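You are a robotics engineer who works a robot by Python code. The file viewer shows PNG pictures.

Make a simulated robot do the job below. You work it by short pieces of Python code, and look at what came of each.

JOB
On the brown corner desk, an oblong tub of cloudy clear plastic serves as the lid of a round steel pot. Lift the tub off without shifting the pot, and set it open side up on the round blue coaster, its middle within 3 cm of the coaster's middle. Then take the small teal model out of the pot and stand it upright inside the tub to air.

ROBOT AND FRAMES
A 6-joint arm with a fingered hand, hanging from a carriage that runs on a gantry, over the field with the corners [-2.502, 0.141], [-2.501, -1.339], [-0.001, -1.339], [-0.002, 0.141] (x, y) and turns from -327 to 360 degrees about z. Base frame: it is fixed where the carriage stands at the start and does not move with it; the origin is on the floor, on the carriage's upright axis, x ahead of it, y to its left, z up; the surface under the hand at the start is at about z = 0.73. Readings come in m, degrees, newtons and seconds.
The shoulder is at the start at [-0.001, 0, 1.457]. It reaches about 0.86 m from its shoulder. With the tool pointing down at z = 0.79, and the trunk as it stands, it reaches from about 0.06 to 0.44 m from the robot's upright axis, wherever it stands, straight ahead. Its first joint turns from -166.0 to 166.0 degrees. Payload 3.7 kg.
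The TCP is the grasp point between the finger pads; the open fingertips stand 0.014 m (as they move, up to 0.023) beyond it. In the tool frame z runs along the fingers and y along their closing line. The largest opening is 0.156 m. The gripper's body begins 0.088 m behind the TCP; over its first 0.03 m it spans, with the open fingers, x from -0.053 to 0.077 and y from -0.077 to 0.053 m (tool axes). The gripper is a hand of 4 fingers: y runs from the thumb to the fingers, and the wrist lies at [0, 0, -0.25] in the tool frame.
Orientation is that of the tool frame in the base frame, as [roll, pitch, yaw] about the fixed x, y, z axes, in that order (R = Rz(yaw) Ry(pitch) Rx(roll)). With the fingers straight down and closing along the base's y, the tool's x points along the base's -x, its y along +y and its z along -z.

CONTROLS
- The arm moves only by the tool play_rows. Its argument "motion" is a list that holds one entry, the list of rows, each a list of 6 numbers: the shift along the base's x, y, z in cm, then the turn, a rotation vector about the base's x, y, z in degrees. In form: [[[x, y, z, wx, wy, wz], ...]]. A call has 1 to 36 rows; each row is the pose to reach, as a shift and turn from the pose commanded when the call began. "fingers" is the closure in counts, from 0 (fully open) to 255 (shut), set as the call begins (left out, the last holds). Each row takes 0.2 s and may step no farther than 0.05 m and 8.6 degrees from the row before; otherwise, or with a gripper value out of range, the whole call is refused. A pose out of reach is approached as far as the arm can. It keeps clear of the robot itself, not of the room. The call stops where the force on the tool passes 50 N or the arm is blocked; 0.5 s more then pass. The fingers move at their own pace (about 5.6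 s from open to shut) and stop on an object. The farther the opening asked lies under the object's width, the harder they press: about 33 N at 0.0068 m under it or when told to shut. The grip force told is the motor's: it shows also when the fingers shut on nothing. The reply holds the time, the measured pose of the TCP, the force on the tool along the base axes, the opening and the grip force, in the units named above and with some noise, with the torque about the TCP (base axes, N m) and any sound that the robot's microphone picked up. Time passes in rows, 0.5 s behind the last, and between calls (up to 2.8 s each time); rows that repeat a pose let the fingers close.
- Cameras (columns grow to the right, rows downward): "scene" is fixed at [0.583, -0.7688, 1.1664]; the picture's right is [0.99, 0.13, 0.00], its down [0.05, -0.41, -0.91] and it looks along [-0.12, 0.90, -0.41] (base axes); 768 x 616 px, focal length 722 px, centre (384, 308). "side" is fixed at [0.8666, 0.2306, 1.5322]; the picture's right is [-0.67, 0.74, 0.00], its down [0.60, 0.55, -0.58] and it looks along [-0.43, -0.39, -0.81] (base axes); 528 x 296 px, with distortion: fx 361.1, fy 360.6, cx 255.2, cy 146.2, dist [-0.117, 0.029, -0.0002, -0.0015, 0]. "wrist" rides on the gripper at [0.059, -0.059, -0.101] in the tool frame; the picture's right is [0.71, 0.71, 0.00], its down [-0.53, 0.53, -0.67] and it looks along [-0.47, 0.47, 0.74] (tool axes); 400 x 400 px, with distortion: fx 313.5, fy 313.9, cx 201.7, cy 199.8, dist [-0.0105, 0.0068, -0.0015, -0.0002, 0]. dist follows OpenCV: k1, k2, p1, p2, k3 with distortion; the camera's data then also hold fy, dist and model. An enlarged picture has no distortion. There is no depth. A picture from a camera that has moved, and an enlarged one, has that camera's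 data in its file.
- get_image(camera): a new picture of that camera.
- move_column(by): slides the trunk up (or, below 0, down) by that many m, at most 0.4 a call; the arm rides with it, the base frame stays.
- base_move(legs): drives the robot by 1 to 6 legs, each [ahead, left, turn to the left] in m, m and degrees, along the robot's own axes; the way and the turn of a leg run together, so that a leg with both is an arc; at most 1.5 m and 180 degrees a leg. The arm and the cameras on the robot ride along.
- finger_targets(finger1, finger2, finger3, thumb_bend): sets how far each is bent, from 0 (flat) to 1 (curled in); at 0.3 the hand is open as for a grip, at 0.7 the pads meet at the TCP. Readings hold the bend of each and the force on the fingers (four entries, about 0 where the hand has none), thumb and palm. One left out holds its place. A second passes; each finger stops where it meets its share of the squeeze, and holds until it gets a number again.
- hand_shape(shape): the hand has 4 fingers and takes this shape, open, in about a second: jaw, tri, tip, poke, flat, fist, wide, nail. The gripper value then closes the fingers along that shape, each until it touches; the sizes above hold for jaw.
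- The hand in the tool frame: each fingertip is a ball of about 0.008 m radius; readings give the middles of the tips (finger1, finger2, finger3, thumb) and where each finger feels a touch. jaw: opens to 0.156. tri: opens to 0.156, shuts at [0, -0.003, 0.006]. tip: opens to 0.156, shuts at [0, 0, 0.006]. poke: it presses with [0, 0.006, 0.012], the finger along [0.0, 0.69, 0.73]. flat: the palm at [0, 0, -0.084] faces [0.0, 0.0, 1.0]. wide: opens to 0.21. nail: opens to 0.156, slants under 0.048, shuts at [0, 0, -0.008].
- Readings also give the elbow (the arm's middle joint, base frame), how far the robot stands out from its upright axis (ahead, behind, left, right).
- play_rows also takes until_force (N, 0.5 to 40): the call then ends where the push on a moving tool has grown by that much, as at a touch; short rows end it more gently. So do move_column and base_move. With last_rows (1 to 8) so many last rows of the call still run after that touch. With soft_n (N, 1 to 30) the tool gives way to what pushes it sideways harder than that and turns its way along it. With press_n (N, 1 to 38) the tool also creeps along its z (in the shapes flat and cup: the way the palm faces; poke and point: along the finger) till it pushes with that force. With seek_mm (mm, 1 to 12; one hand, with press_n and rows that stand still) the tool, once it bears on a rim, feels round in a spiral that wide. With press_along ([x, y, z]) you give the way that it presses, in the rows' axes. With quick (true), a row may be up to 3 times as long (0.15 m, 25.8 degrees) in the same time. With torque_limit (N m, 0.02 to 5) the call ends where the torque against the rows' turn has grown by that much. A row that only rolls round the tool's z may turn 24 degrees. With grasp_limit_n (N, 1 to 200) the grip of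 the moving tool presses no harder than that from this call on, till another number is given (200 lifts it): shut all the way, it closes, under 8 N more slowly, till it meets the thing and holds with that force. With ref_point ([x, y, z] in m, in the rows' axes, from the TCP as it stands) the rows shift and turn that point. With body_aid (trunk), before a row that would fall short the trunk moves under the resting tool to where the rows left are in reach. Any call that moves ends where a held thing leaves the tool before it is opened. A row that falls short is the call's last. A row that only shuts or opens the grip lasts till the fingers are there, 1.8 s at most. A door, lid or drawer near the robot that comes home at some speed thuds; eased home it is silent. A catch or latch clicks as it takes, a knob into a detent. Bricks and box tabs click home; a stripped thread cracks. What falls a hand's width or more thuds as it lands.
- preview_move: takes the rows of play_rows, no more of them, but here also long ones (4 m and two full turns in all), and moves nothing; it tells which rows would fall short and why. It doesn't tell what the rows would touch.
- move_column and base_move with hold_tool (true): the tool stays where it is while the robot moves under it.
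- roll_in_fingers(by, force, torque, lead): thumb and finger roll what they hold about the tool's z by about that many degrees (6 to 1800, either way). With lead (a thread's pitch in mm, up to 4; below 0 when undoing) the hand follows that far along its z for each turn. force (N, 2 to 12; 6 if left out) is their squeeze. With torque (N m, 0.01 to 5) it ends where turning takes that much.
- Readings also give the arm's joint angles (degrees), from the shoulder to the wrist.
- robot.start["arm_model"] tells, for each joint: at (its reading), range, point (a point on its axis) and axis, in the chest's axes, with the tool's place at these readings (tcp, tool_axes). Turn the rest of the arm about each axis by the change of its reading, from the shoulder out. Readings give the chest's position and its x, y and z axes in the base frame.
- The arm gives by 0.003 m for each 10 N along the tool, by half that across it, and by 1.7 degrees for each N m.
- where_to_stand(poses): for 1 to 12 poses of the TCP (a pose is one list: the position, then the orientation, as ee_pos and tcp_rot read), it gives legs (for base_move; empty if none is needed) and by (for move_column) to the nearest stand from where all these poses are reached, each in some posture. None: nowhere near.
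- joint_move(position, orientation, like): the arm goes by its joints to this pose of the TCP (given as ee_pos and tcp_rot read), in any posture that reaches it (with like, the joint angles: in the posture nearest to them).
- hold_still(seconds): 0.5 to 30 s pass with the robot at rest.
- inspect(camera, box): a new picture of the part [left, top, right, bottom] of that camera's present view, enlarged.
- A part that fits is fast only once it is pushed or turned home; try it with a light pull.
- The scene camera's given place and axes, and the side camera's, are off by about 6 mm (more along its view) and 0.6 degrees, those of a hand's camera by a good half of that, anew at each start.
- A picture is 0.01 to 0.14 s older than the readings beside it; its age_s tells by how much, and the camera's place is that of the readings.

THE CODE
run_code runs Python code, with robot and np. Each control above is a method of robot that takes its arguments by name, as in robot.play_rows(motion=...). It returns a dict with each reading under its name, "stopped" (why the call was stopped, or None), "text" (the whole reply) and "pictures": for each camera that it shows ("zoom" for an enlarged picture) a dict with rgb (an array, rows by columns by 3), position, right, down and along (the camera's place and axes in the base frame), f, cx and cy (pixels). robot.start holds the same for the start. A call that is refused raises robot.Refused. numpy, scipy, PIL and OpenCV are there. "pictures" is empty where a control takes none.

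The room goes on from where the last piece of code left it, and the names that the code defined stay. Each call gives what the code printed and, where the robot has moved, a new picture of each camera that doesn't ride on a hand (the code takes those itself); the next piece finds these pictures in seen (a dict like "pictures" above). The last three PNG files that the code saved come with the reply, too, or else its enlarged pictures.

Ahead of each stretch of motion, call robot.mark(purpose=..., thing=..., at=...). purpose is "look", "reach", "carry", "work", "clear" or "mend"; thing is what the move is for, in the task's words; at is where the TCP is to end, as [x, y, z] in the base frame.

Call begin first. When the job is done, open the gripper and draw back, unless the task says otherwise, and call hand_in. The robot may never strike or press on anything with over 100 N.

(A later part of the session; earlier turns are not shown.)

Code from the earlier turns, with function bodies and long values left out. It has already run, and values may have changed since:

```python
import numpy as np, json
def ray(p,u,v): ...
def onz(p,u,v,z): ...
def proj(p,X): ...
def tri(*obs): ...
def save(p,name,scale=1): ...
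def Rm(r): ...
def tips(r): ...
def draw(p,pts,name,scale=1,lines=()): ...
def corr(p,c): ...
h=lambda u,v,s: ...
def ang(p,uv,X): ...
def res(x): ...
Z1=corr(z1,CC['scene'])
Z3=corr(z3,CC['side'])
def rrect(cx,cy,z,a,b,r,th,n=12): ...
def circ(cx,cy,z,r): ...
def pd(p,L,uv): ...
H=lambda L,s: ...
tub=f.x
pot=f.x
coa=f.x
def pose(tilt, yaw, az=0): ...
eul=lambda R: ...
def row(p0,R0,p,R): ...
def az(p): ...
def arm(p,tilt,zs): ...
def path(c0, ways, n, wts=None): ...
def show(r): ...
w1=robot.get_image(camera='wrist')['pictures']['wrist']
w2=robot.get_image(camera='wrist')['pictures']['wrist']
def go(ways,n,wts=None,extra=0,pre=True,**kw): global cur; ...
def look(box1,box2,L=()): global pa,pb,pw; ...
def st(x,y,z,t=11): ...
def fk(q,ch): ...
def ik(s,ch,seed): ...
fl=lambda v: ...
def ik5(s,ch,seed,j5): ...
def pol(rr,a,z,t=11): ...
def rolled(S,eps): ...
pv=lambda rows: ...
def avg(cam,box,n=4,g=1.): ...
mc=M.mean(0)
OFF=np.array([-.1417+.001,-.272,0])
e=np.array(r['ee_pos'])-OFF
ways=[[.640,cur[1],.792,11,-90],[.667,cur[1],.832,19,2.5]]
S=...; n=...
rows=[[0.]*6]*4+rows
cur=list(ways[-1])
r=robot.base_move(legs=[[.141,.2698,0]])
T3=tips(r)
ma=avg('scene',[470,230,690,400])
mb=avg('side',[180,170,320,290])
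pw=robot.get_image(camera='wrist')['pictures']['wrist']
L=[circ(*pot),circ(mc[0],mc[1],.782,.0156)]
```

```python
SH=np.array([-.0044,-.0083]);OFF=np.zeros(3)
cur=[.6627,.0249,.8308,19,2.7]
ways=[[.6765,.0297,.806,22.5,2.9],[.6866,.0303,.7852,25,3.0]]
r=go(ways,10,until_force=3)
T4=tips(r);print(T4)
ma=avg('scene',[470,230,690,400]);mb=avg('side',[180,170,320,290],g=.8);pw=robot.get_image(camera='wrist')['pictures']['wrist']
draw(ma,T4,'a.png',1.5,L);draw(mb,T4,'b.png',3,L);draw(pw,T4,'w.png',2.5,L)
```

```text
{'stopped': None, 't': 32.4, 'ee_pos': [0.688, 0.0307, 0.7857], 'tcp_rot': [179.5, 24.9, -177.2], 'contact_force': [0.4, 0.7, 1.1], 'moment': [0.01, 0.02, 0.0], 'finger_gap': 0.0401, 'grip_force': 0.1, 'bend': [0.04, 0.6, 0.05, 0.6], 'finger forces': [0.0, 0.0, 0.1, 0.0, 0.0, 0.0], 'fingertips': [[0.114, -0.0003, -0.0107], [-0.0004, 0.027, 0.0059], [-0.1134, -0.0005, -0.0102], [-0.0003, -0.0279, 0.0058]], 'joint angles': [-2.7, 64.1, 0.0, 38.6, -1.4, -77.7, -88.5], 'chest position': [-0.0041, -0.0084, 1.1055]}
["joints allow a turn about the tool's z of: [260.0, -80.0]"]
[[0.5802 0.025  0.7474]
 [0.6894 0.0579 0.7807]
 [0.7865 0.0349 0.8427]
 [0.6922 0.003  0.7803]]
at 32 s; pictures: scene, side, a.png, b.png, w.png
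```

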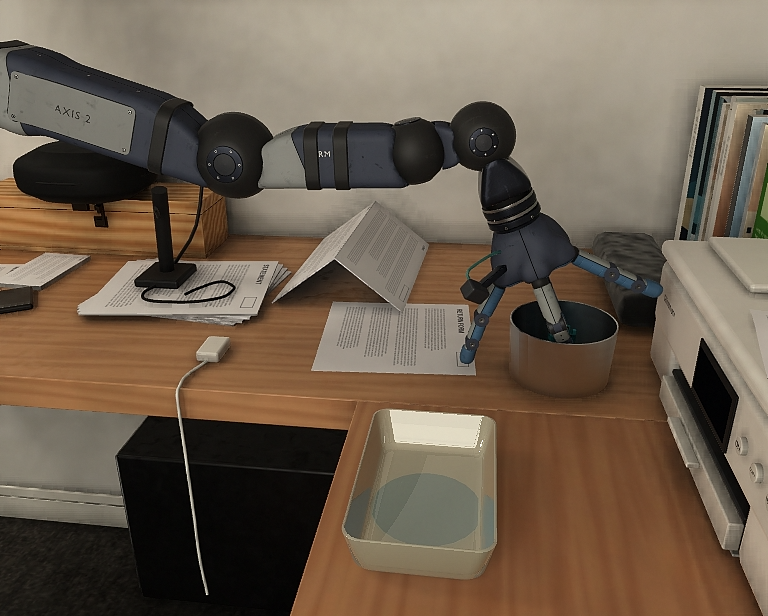

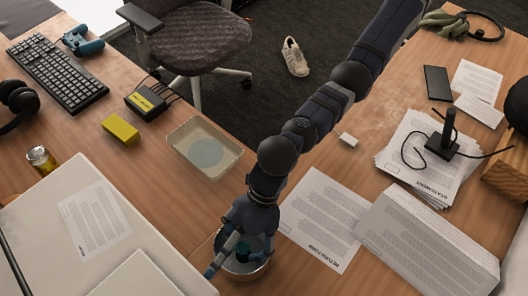

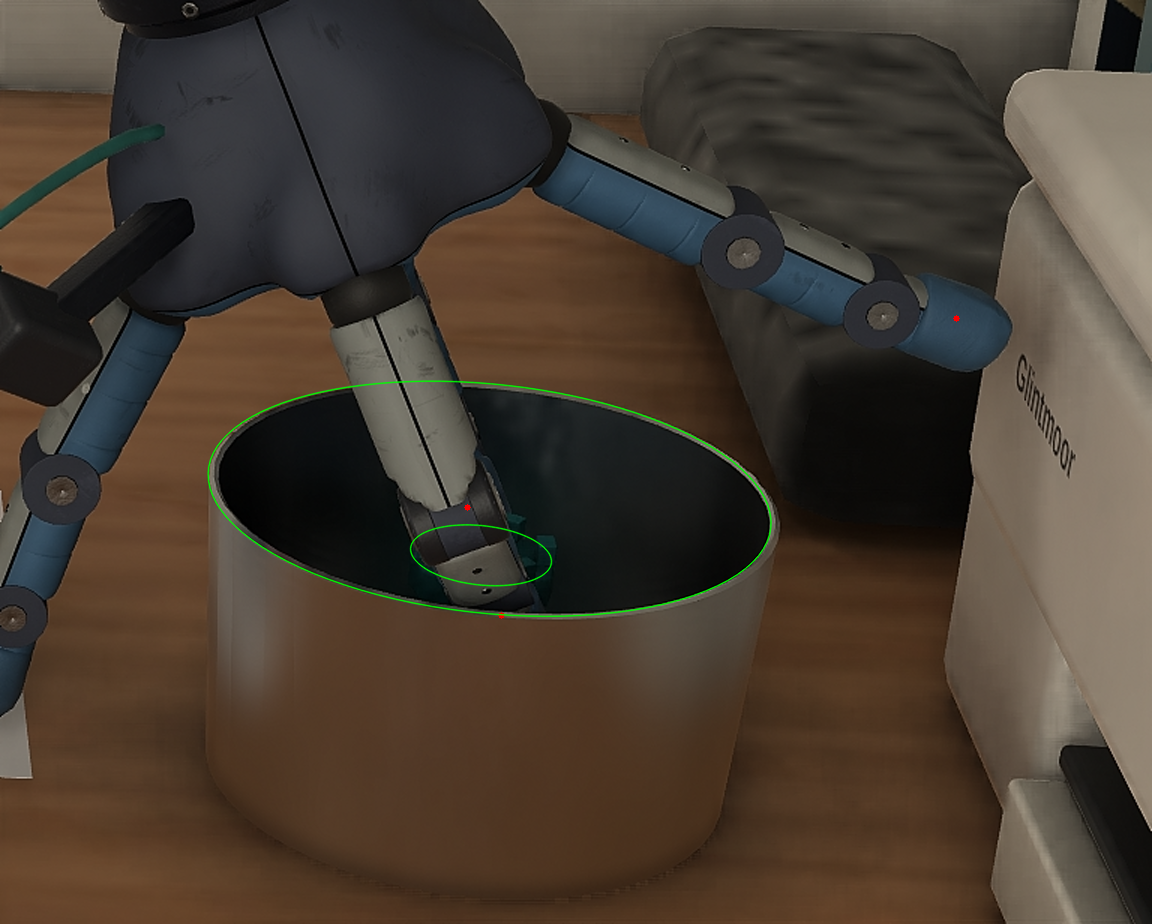

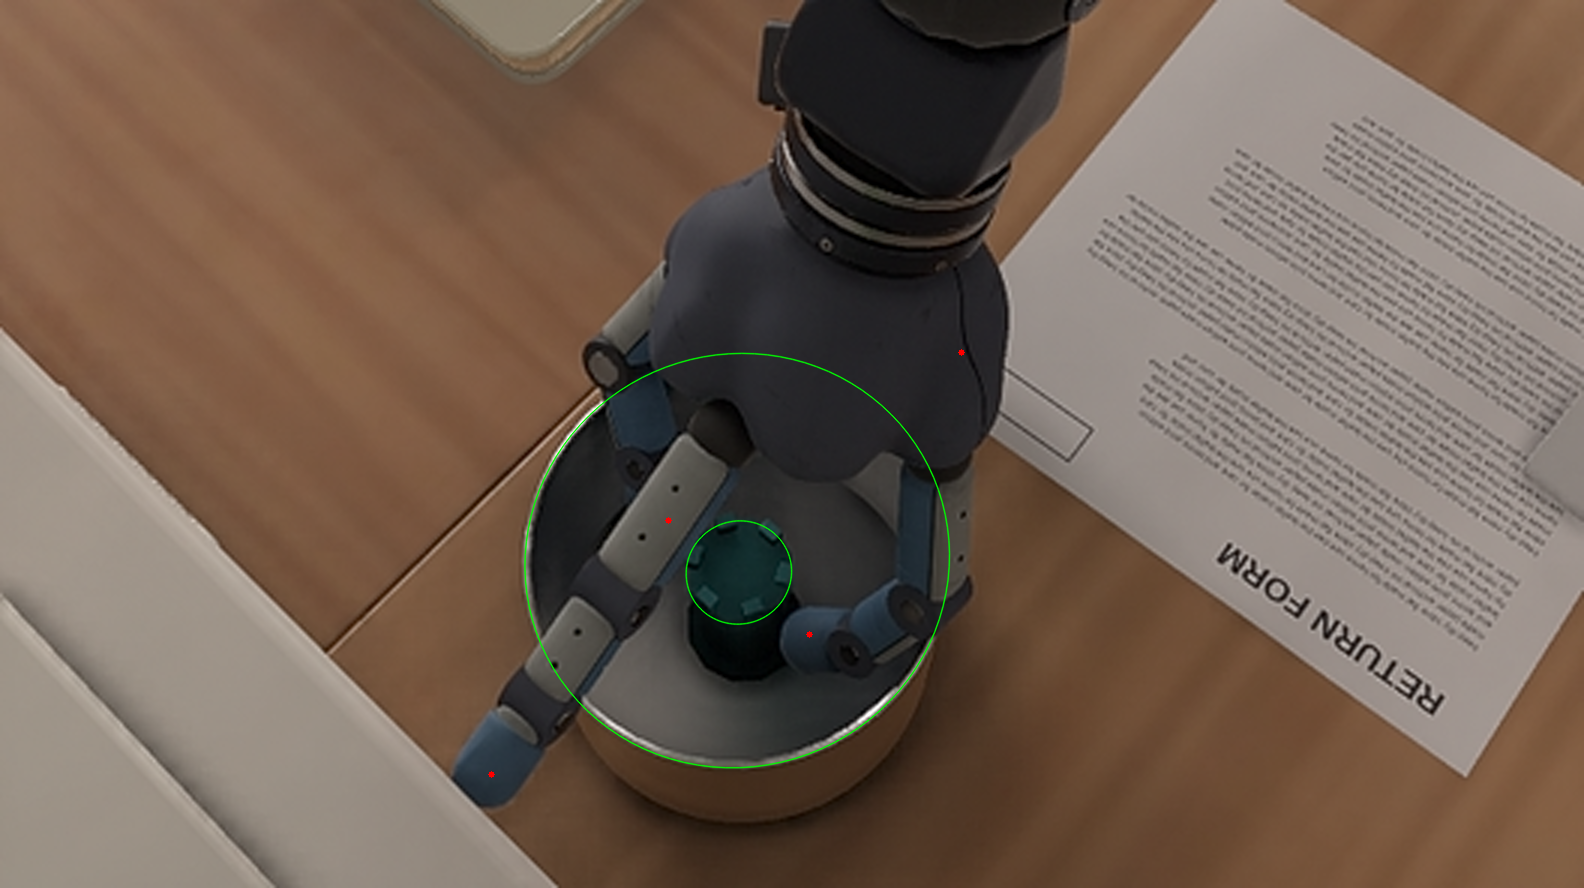

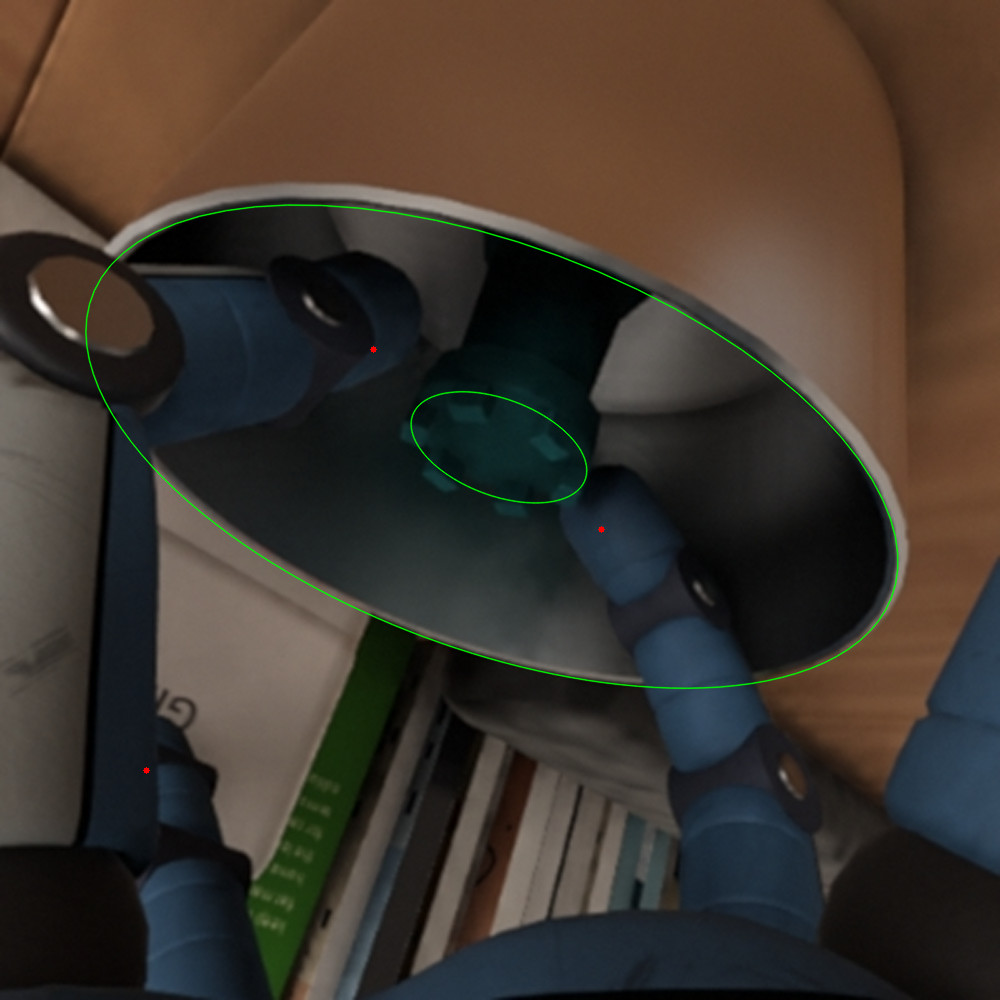

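```python
r=robot.play_rows(motion=[[[-.12,-.03,-.13,0,0,0]]*4],fingers=255,grasp_limit_n=7.5);show(r)
cur[0]-=.0012;cur[1]-=.0003;cur[2]-=.0013
r_grip=r;T5=tips(r);print(T5)
ma=avg('scene',[470,230,690,400],g=.8);mb=avg('side',[180,170,320,290],g=.8);pw=avg('wrist',[0,0,400,400],g=.7);pw_grip=pw
draw(ma,[],'a.png',1.5,L);draw(mb,[],'b.png',3,L);draw(pw,[],'w.png',2.5)
```

```text
{'stopped': None, 't': 33.6, 'ee_pos': [0.6865, 0.0297, 0.7834], 'tcp_rot': [179.5, 24.9, -177.2], 'contact_force': [-0.1, 0.0, -0.2], 'moment': [0.02, -0.01, -0.02], 'finger_gap': 0.0288, 'grip_force': 7.4, 'bend': [0.11, 0.63, 0.14, 0.63], 'finger forces': [0.1, 6.1, 0.0, 0.0, 6.2, 0.1], 'fingertips': [[0.1074, -0.0002, -0.0062], [0.0005, 0.0225, 0.0061], [-0.1027, -0.0003, -0.0025], [0.0001, -0.0206, 0.0061]], 'joint angles': [-2.6, 63.6, 0.0, 39.4, -1.5, -78.1, -88.4], 'chest position': [-0.0042, -0.0085, 1.1055]}
['mean force: [0.08, 0.22, 0.41]', 'touch: [-, [-0.0003, 0.0162, 0.0055], -, [0.0007, -0.0165, 0.0052]]', "joints allow a turn about the tool's z of: [260.0, -80.0]"]
[[0.5866 0.0246 0.7438]
 [0.6874 0.0523 0.7778]
 [0.7785 0.0339 0.8289]
 [0.6901 0.0093 0.7777]]
at 34 s; pictures: scene, side, a.png, b.png, w.png
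```

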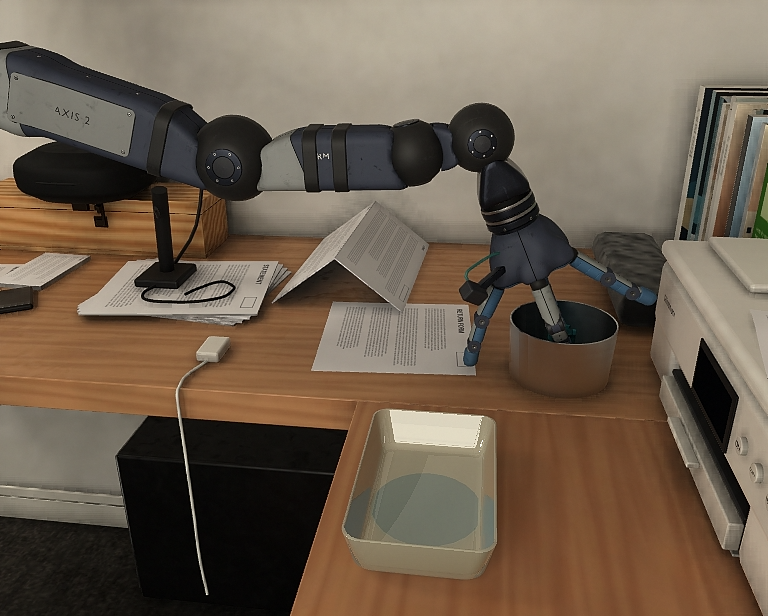

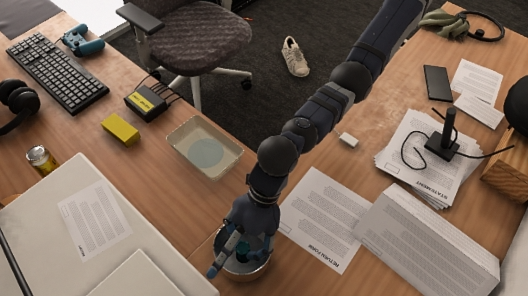

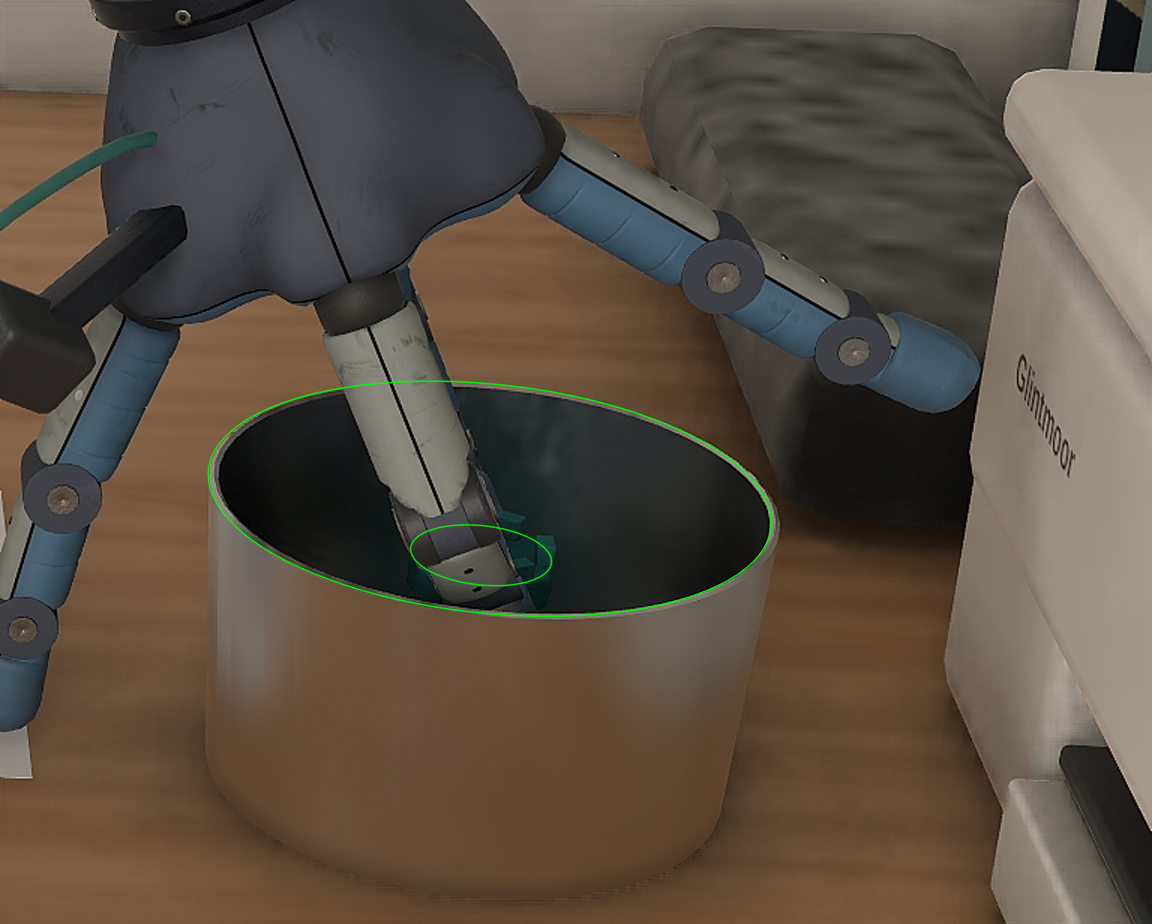

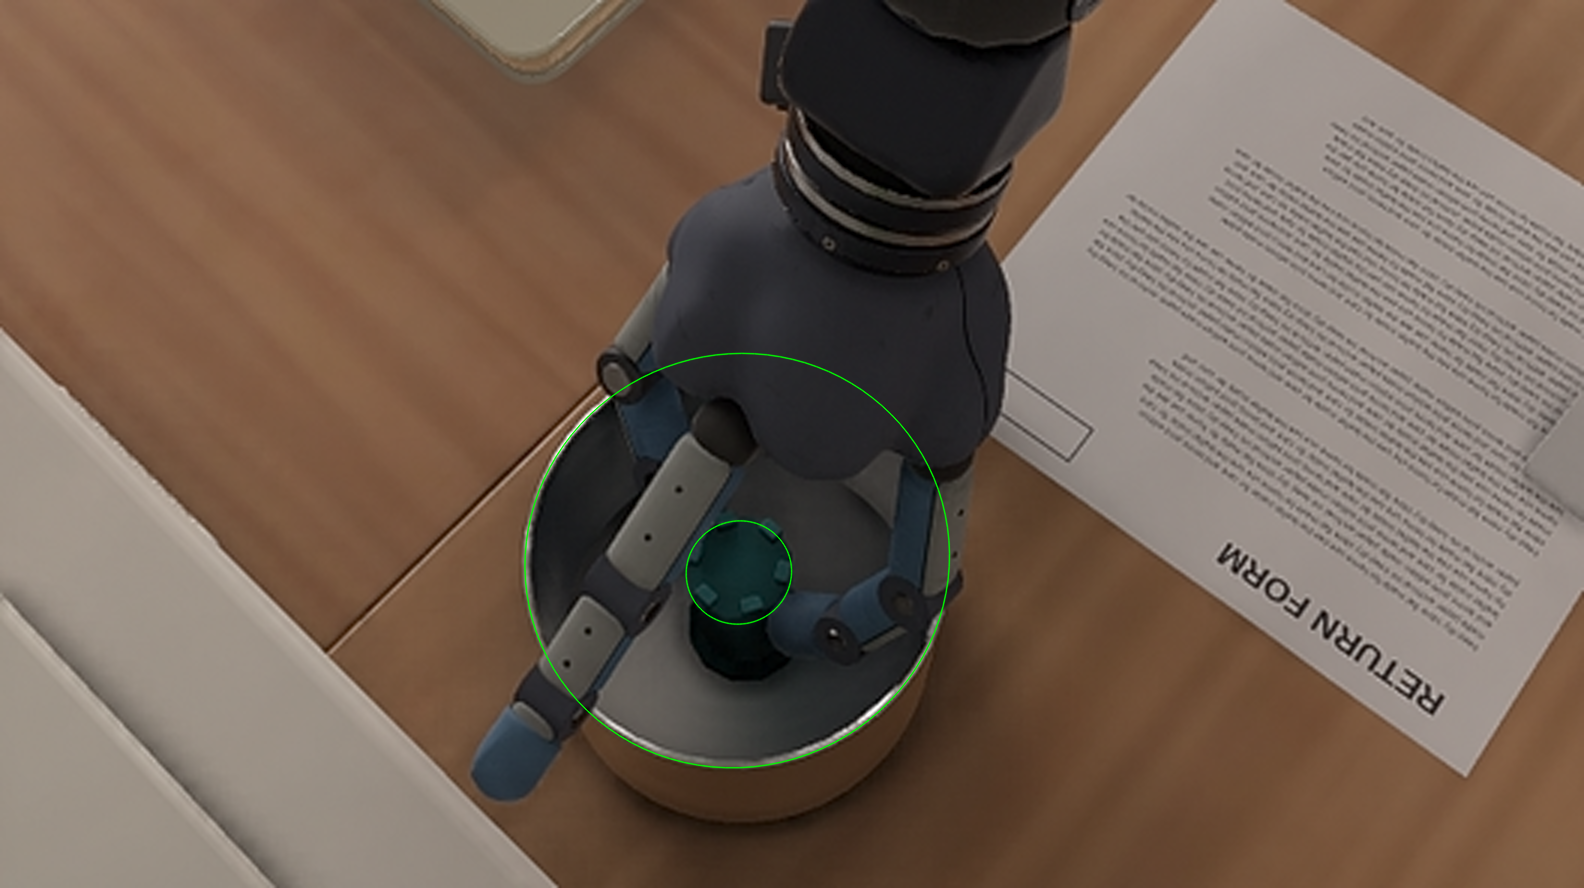

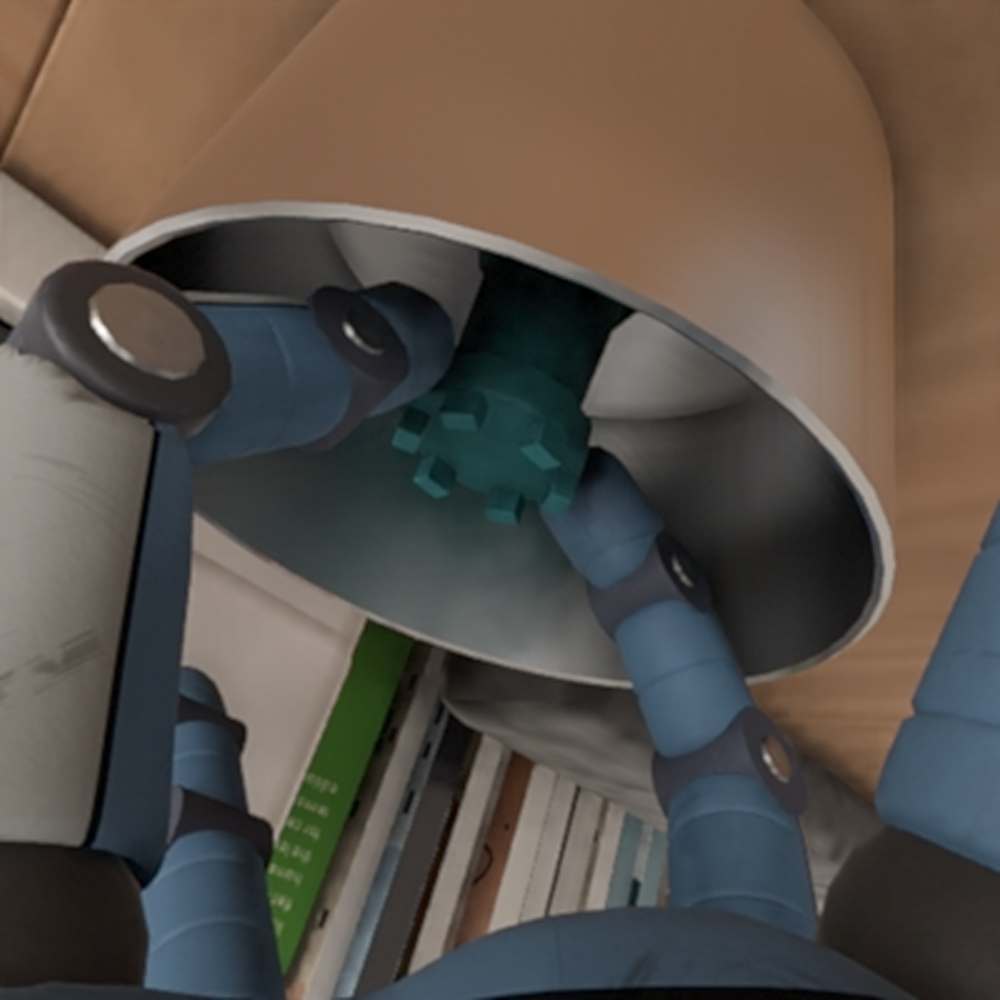

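```python
robot.mark(purpose='carry',thing='small teal model',at=[.5475,-.241,.787])
r=robot.move_column(by=.088);show(r)
T6=tips(r);m=(T6[1]+T6[3])/2;print(m)
Lm=lambda m:[circ(m[0],m[1],m[2]+.0042,.0156),circ(m[0],m[1],m[2]-.048,.018)]
ma=avg('scene',[470,200,690,400],g=.8);mb=avg('side',[180,150,320,290],g=.8);pw=avg('wrist',[0,0,400,400],g=.7)
draw(ma,[],'a.png',1.5,Lm(m)+[circ(*pot)]);draw(mb,[],'b.png',3,Lm(m)+[circ(*pot)]);draw(pw,[],'w.png',2.5)
```

```text
{'stopped': None, 't': 35.3, 'ee_pos': [0.6853, 0.0313, 0.872], 'tcp_rot': [179.6, 24.9, -177.3], 'contact_force': [-0.5, 0.0, -0.7], 'moment': [0.0, 0.0, 0.01], 'finger_gap': 0.0281, 'grip_force': 8.0, 'bend': [0.27, 0.63, 0.27, 0.63], 'finger forces': [0.1, 6.0, 0.1, 0.0, 6.0, 0.1], 'fingertips': [[0.0901, -0.0002, 0.0056], [0.0005, 0.0225, 0.0061], [-0.0896, -0.0005, 0.0051], [0.0001, -0.0206, 0.0061]], 'joint angles': [-2.7, 63.4, 0.0, 40.2, -1.2, -78.6, -88.6], 'chest position': [-0.0047, -0.007, 1.192]}
['touch: [-, [-0.0006, 0.0154, 0.0074], -, [0.0012, -0.0157, 0.0058]]']
[0.6875 0.0324 0.8663]
at 35 s; pictures: scene, side, a.png, b.png, w.png
```

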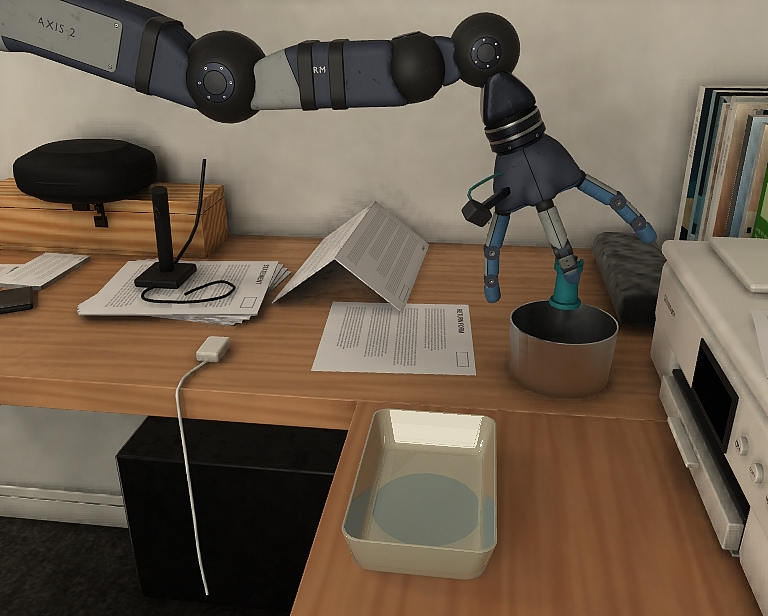

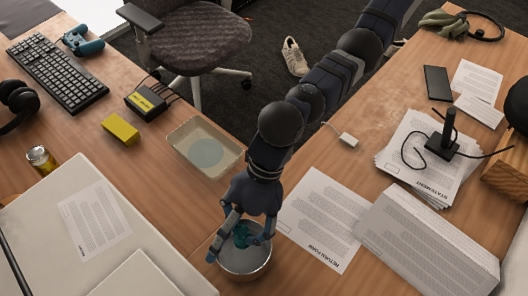

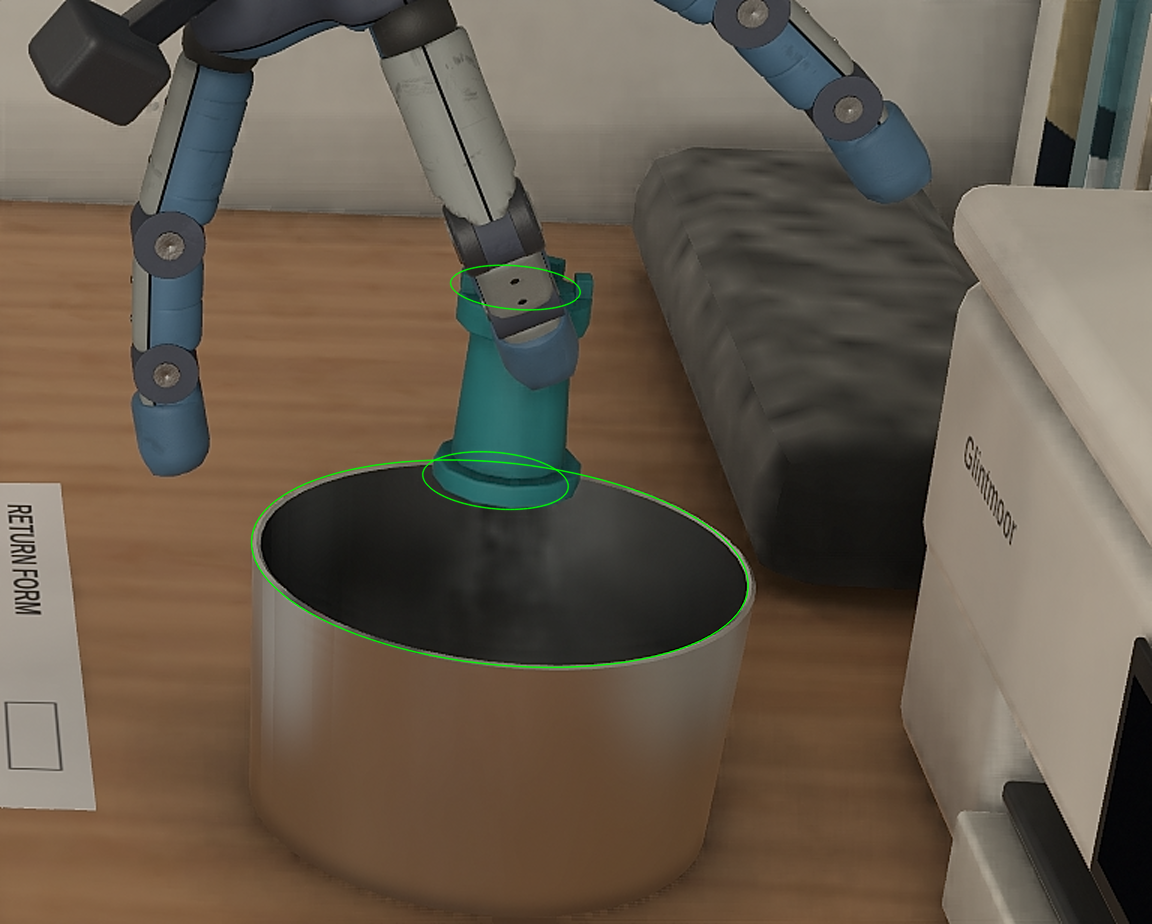

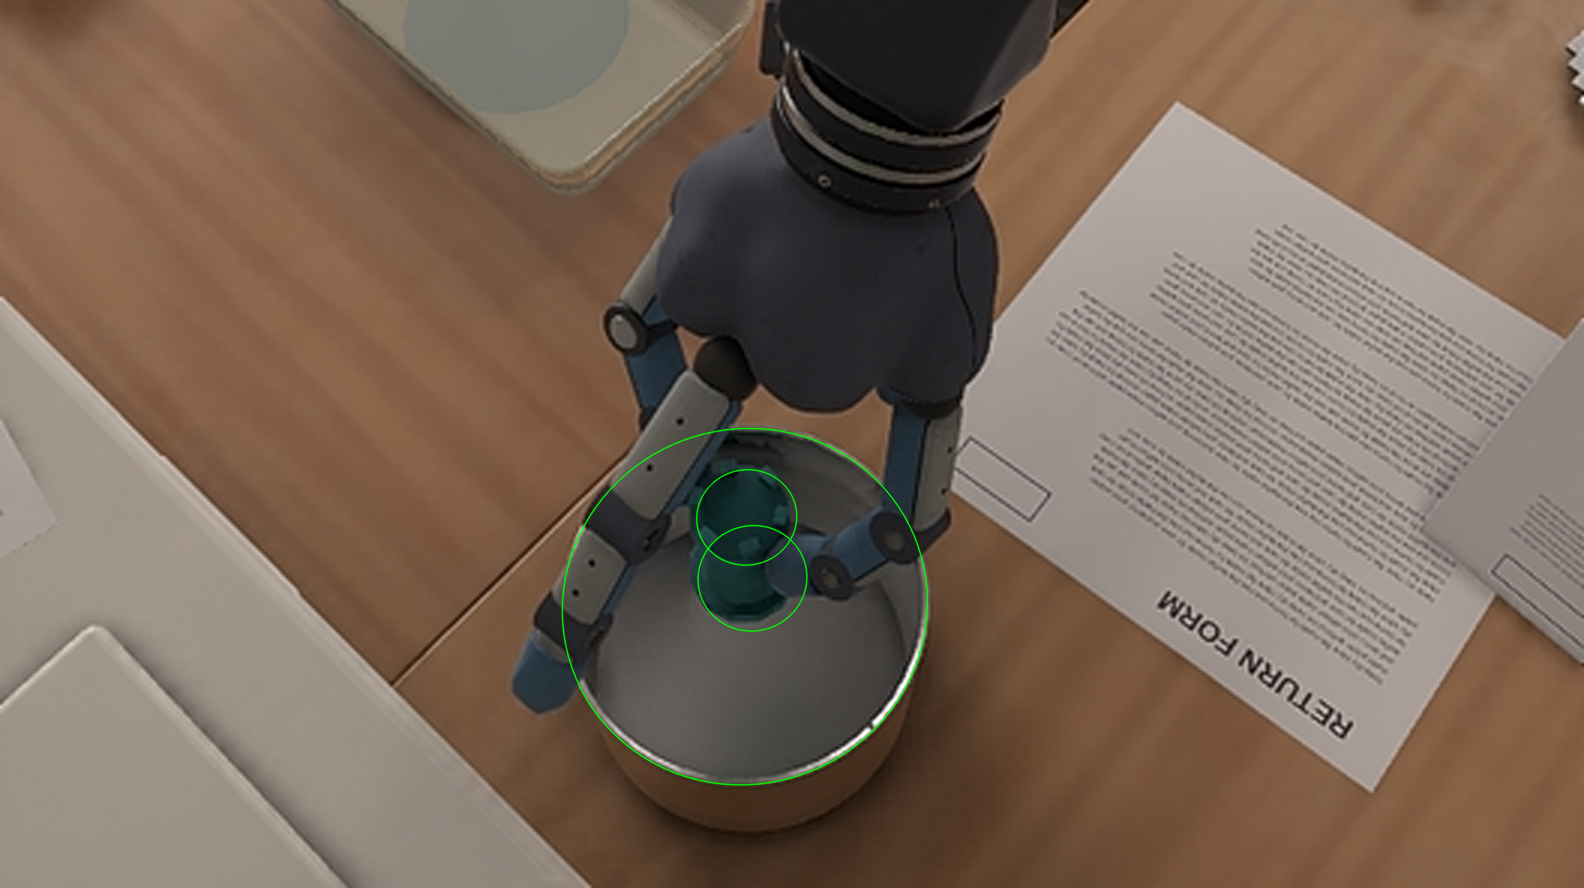

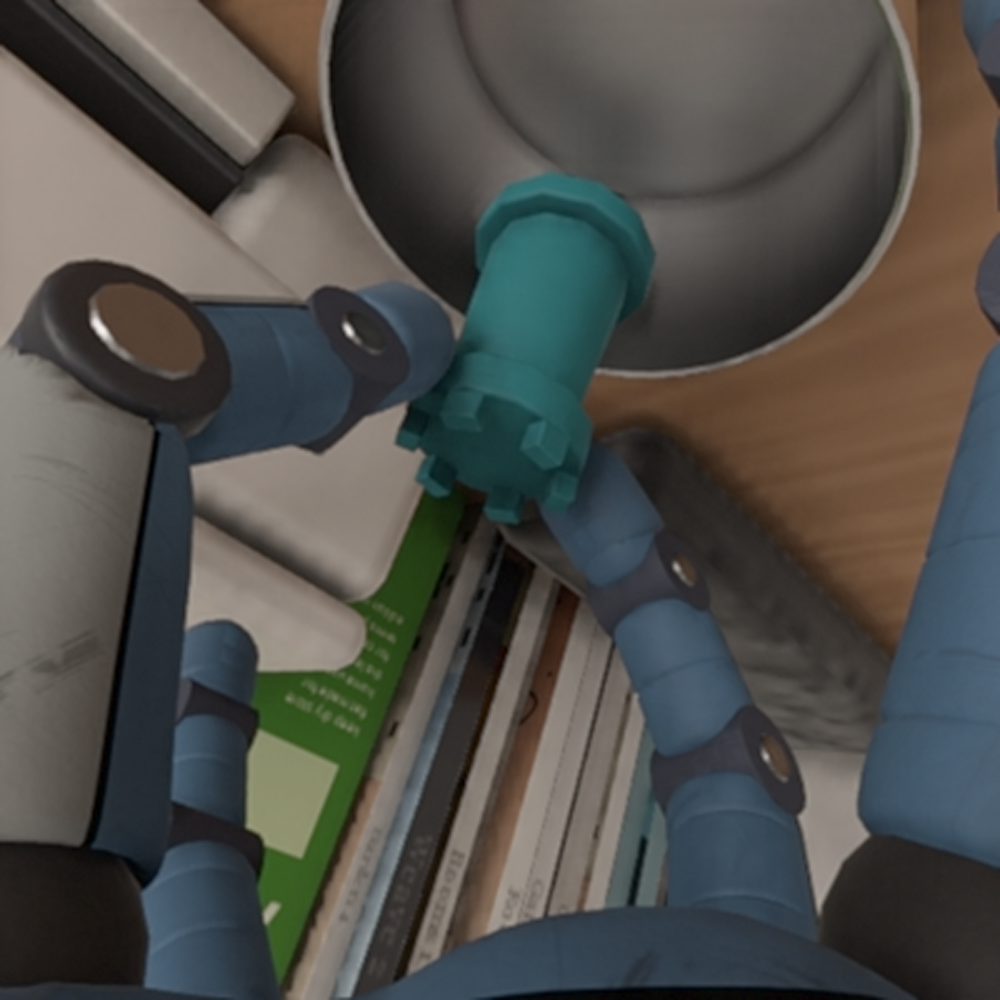

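```python
r=robot.base_move(legs=[[-.1445,-.2713,0]]);show(r);print(r['robot x, y, heading'])
T7=tips(r);m=(T7[1]+T7[3])/2;print(T7,m)
TB=rrect(coa[0],coa[1],.7712,*tub[3:])
look([280,280,560,590],[120,70,300,215],Lm(m)+[TB])
```

```text
{'stopped': 'stopped in leg 1: the held thing left the tool; the commanded pose is now the measured one', 't': 38.0, 'ee_pos': [0.6004, -0.1288, 0.8731], 'tcp_rot': [179.6, 25.1, -177.4], 'contact_force': [-0.1, 0.2, -0.3], 'moment': [0.02, -0.02, -0.04], 'finger_gap': 0.0, 'grip_force': 7.4, 'bend': [0.11, 0.71, 0.1, 0.7], 'finger forces': [0.0, 0.0, 0.0, 0.1, 0.0, 0.1], 'fingertips': [[0.1075, 0.0003, -0.0058], [-0.0001, 0.0063, 0.0067], [-0.108, 0.0, -0.0056], [0.0003, -0.0062, 0.0064]], 'joint angles': [-2.6, 63.6, 0.0, 39.8, -1.6, -78.5, -88.4], 'chest position': [-0.0902, -0.1637, 1.1907]}
['heard: thud', 'stopped in leg 1: the held thing left the tool; the commanded pose is now the measured one']
[-0.0926, -0.1648, 0.1]
[[ 0.5007 -0.1331  0.8328]
 [ 0.603  -0.1223  0.8671]
 [ 0.6957 -0.1245  0.924 ]
 [ 0.6031 -0.1348  0.8671]] [ 0.6031 -0.1286  0.8671]
at 38 s; pictures: scene, side, a.png, b.png, w.png
```

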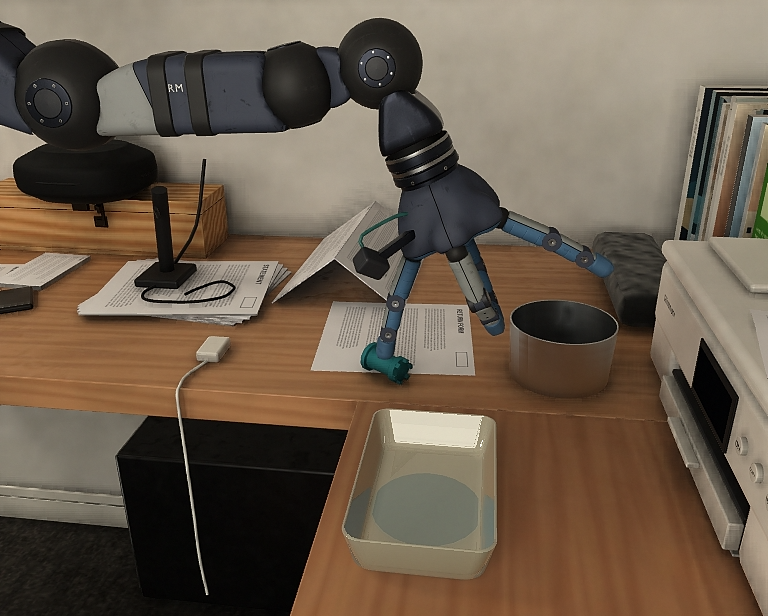

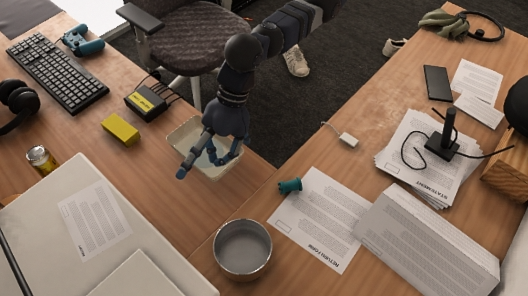

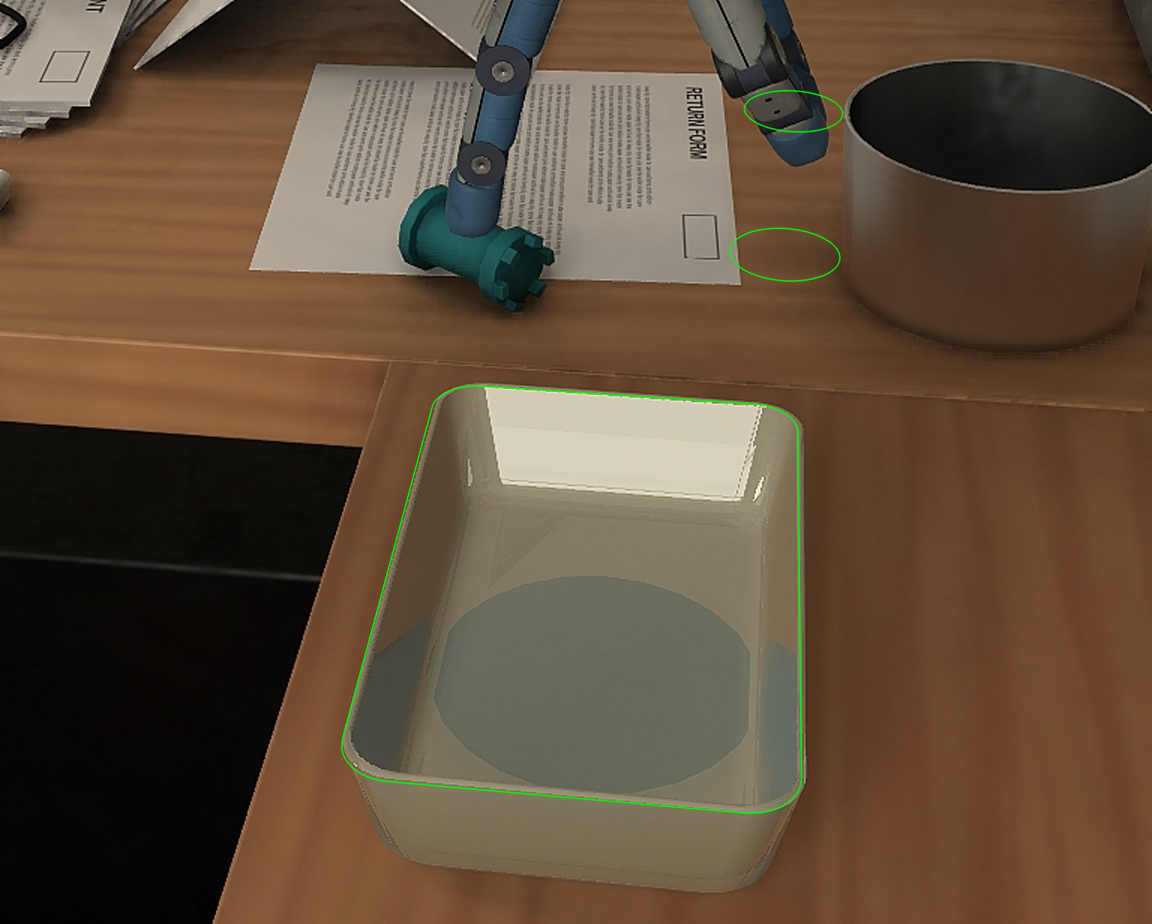

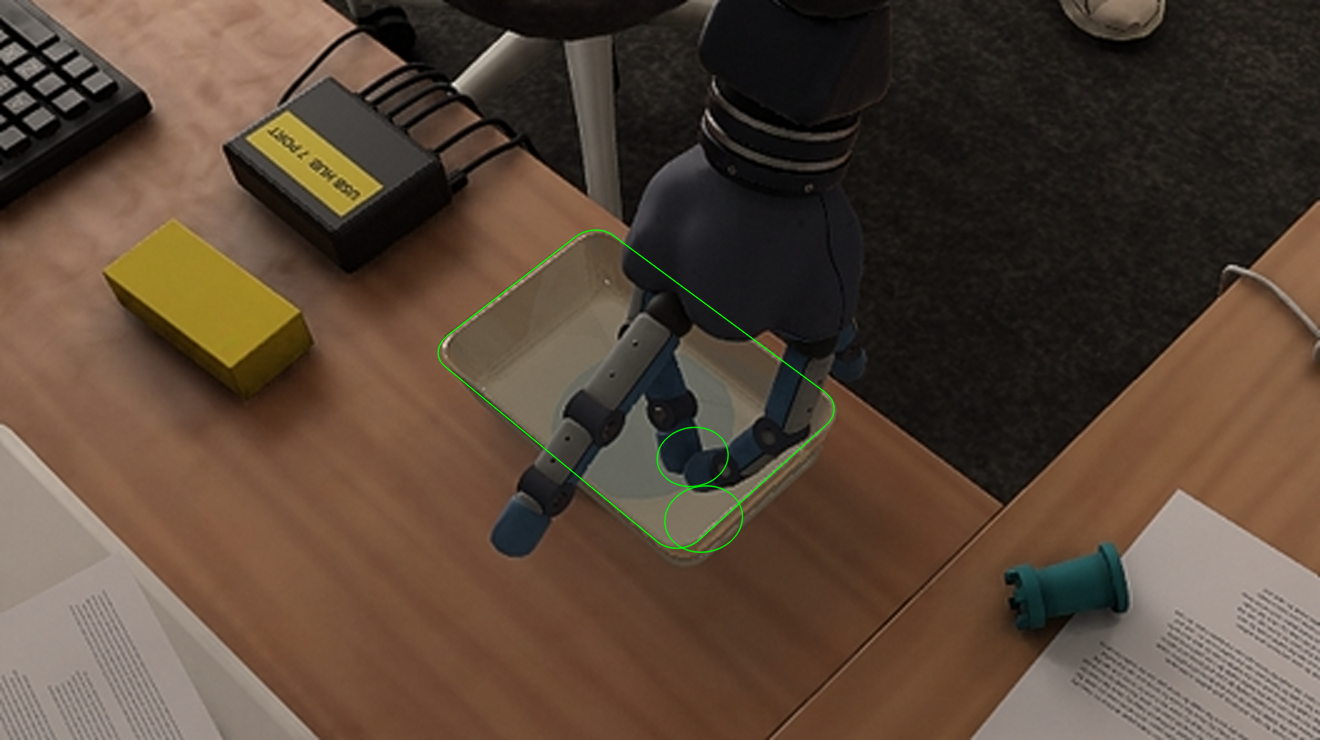

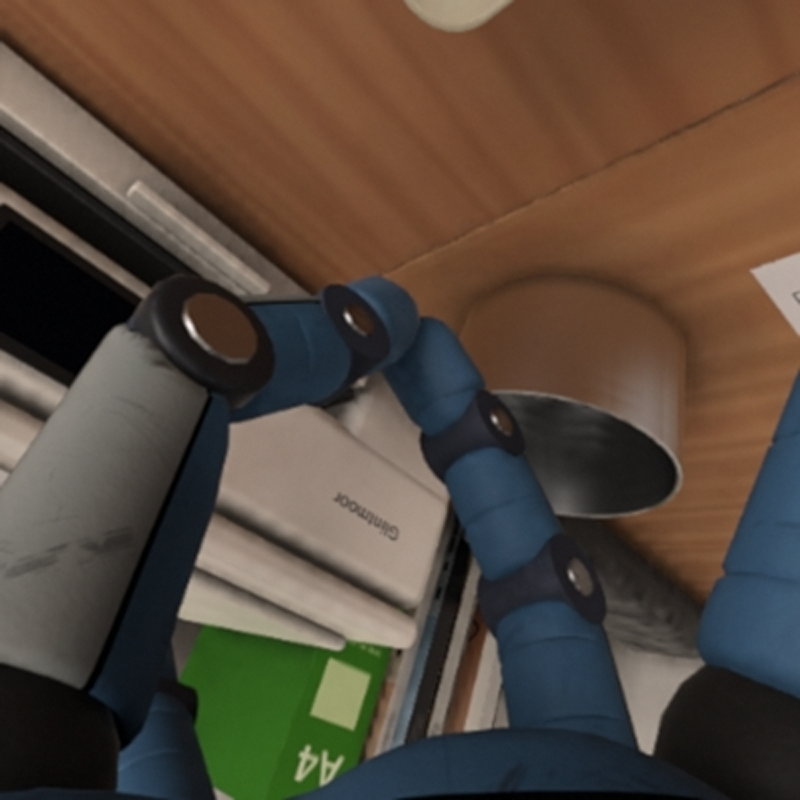

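```python
r_drop=r
ma=avg('scene',[330,315,458,417],g=.8);mb=avg('side',[248,160,336,212],g=.7);mp=avg('side',[200,215,288,285],g=.8)
draw(ma,[],'a.png',1.5);draw(mb,[],'b.png',3);draw(mp,[],'w.png',2,[circ(*pot)])
```

```text
at 38 s; pictures: a.png, b.png, w.png
```

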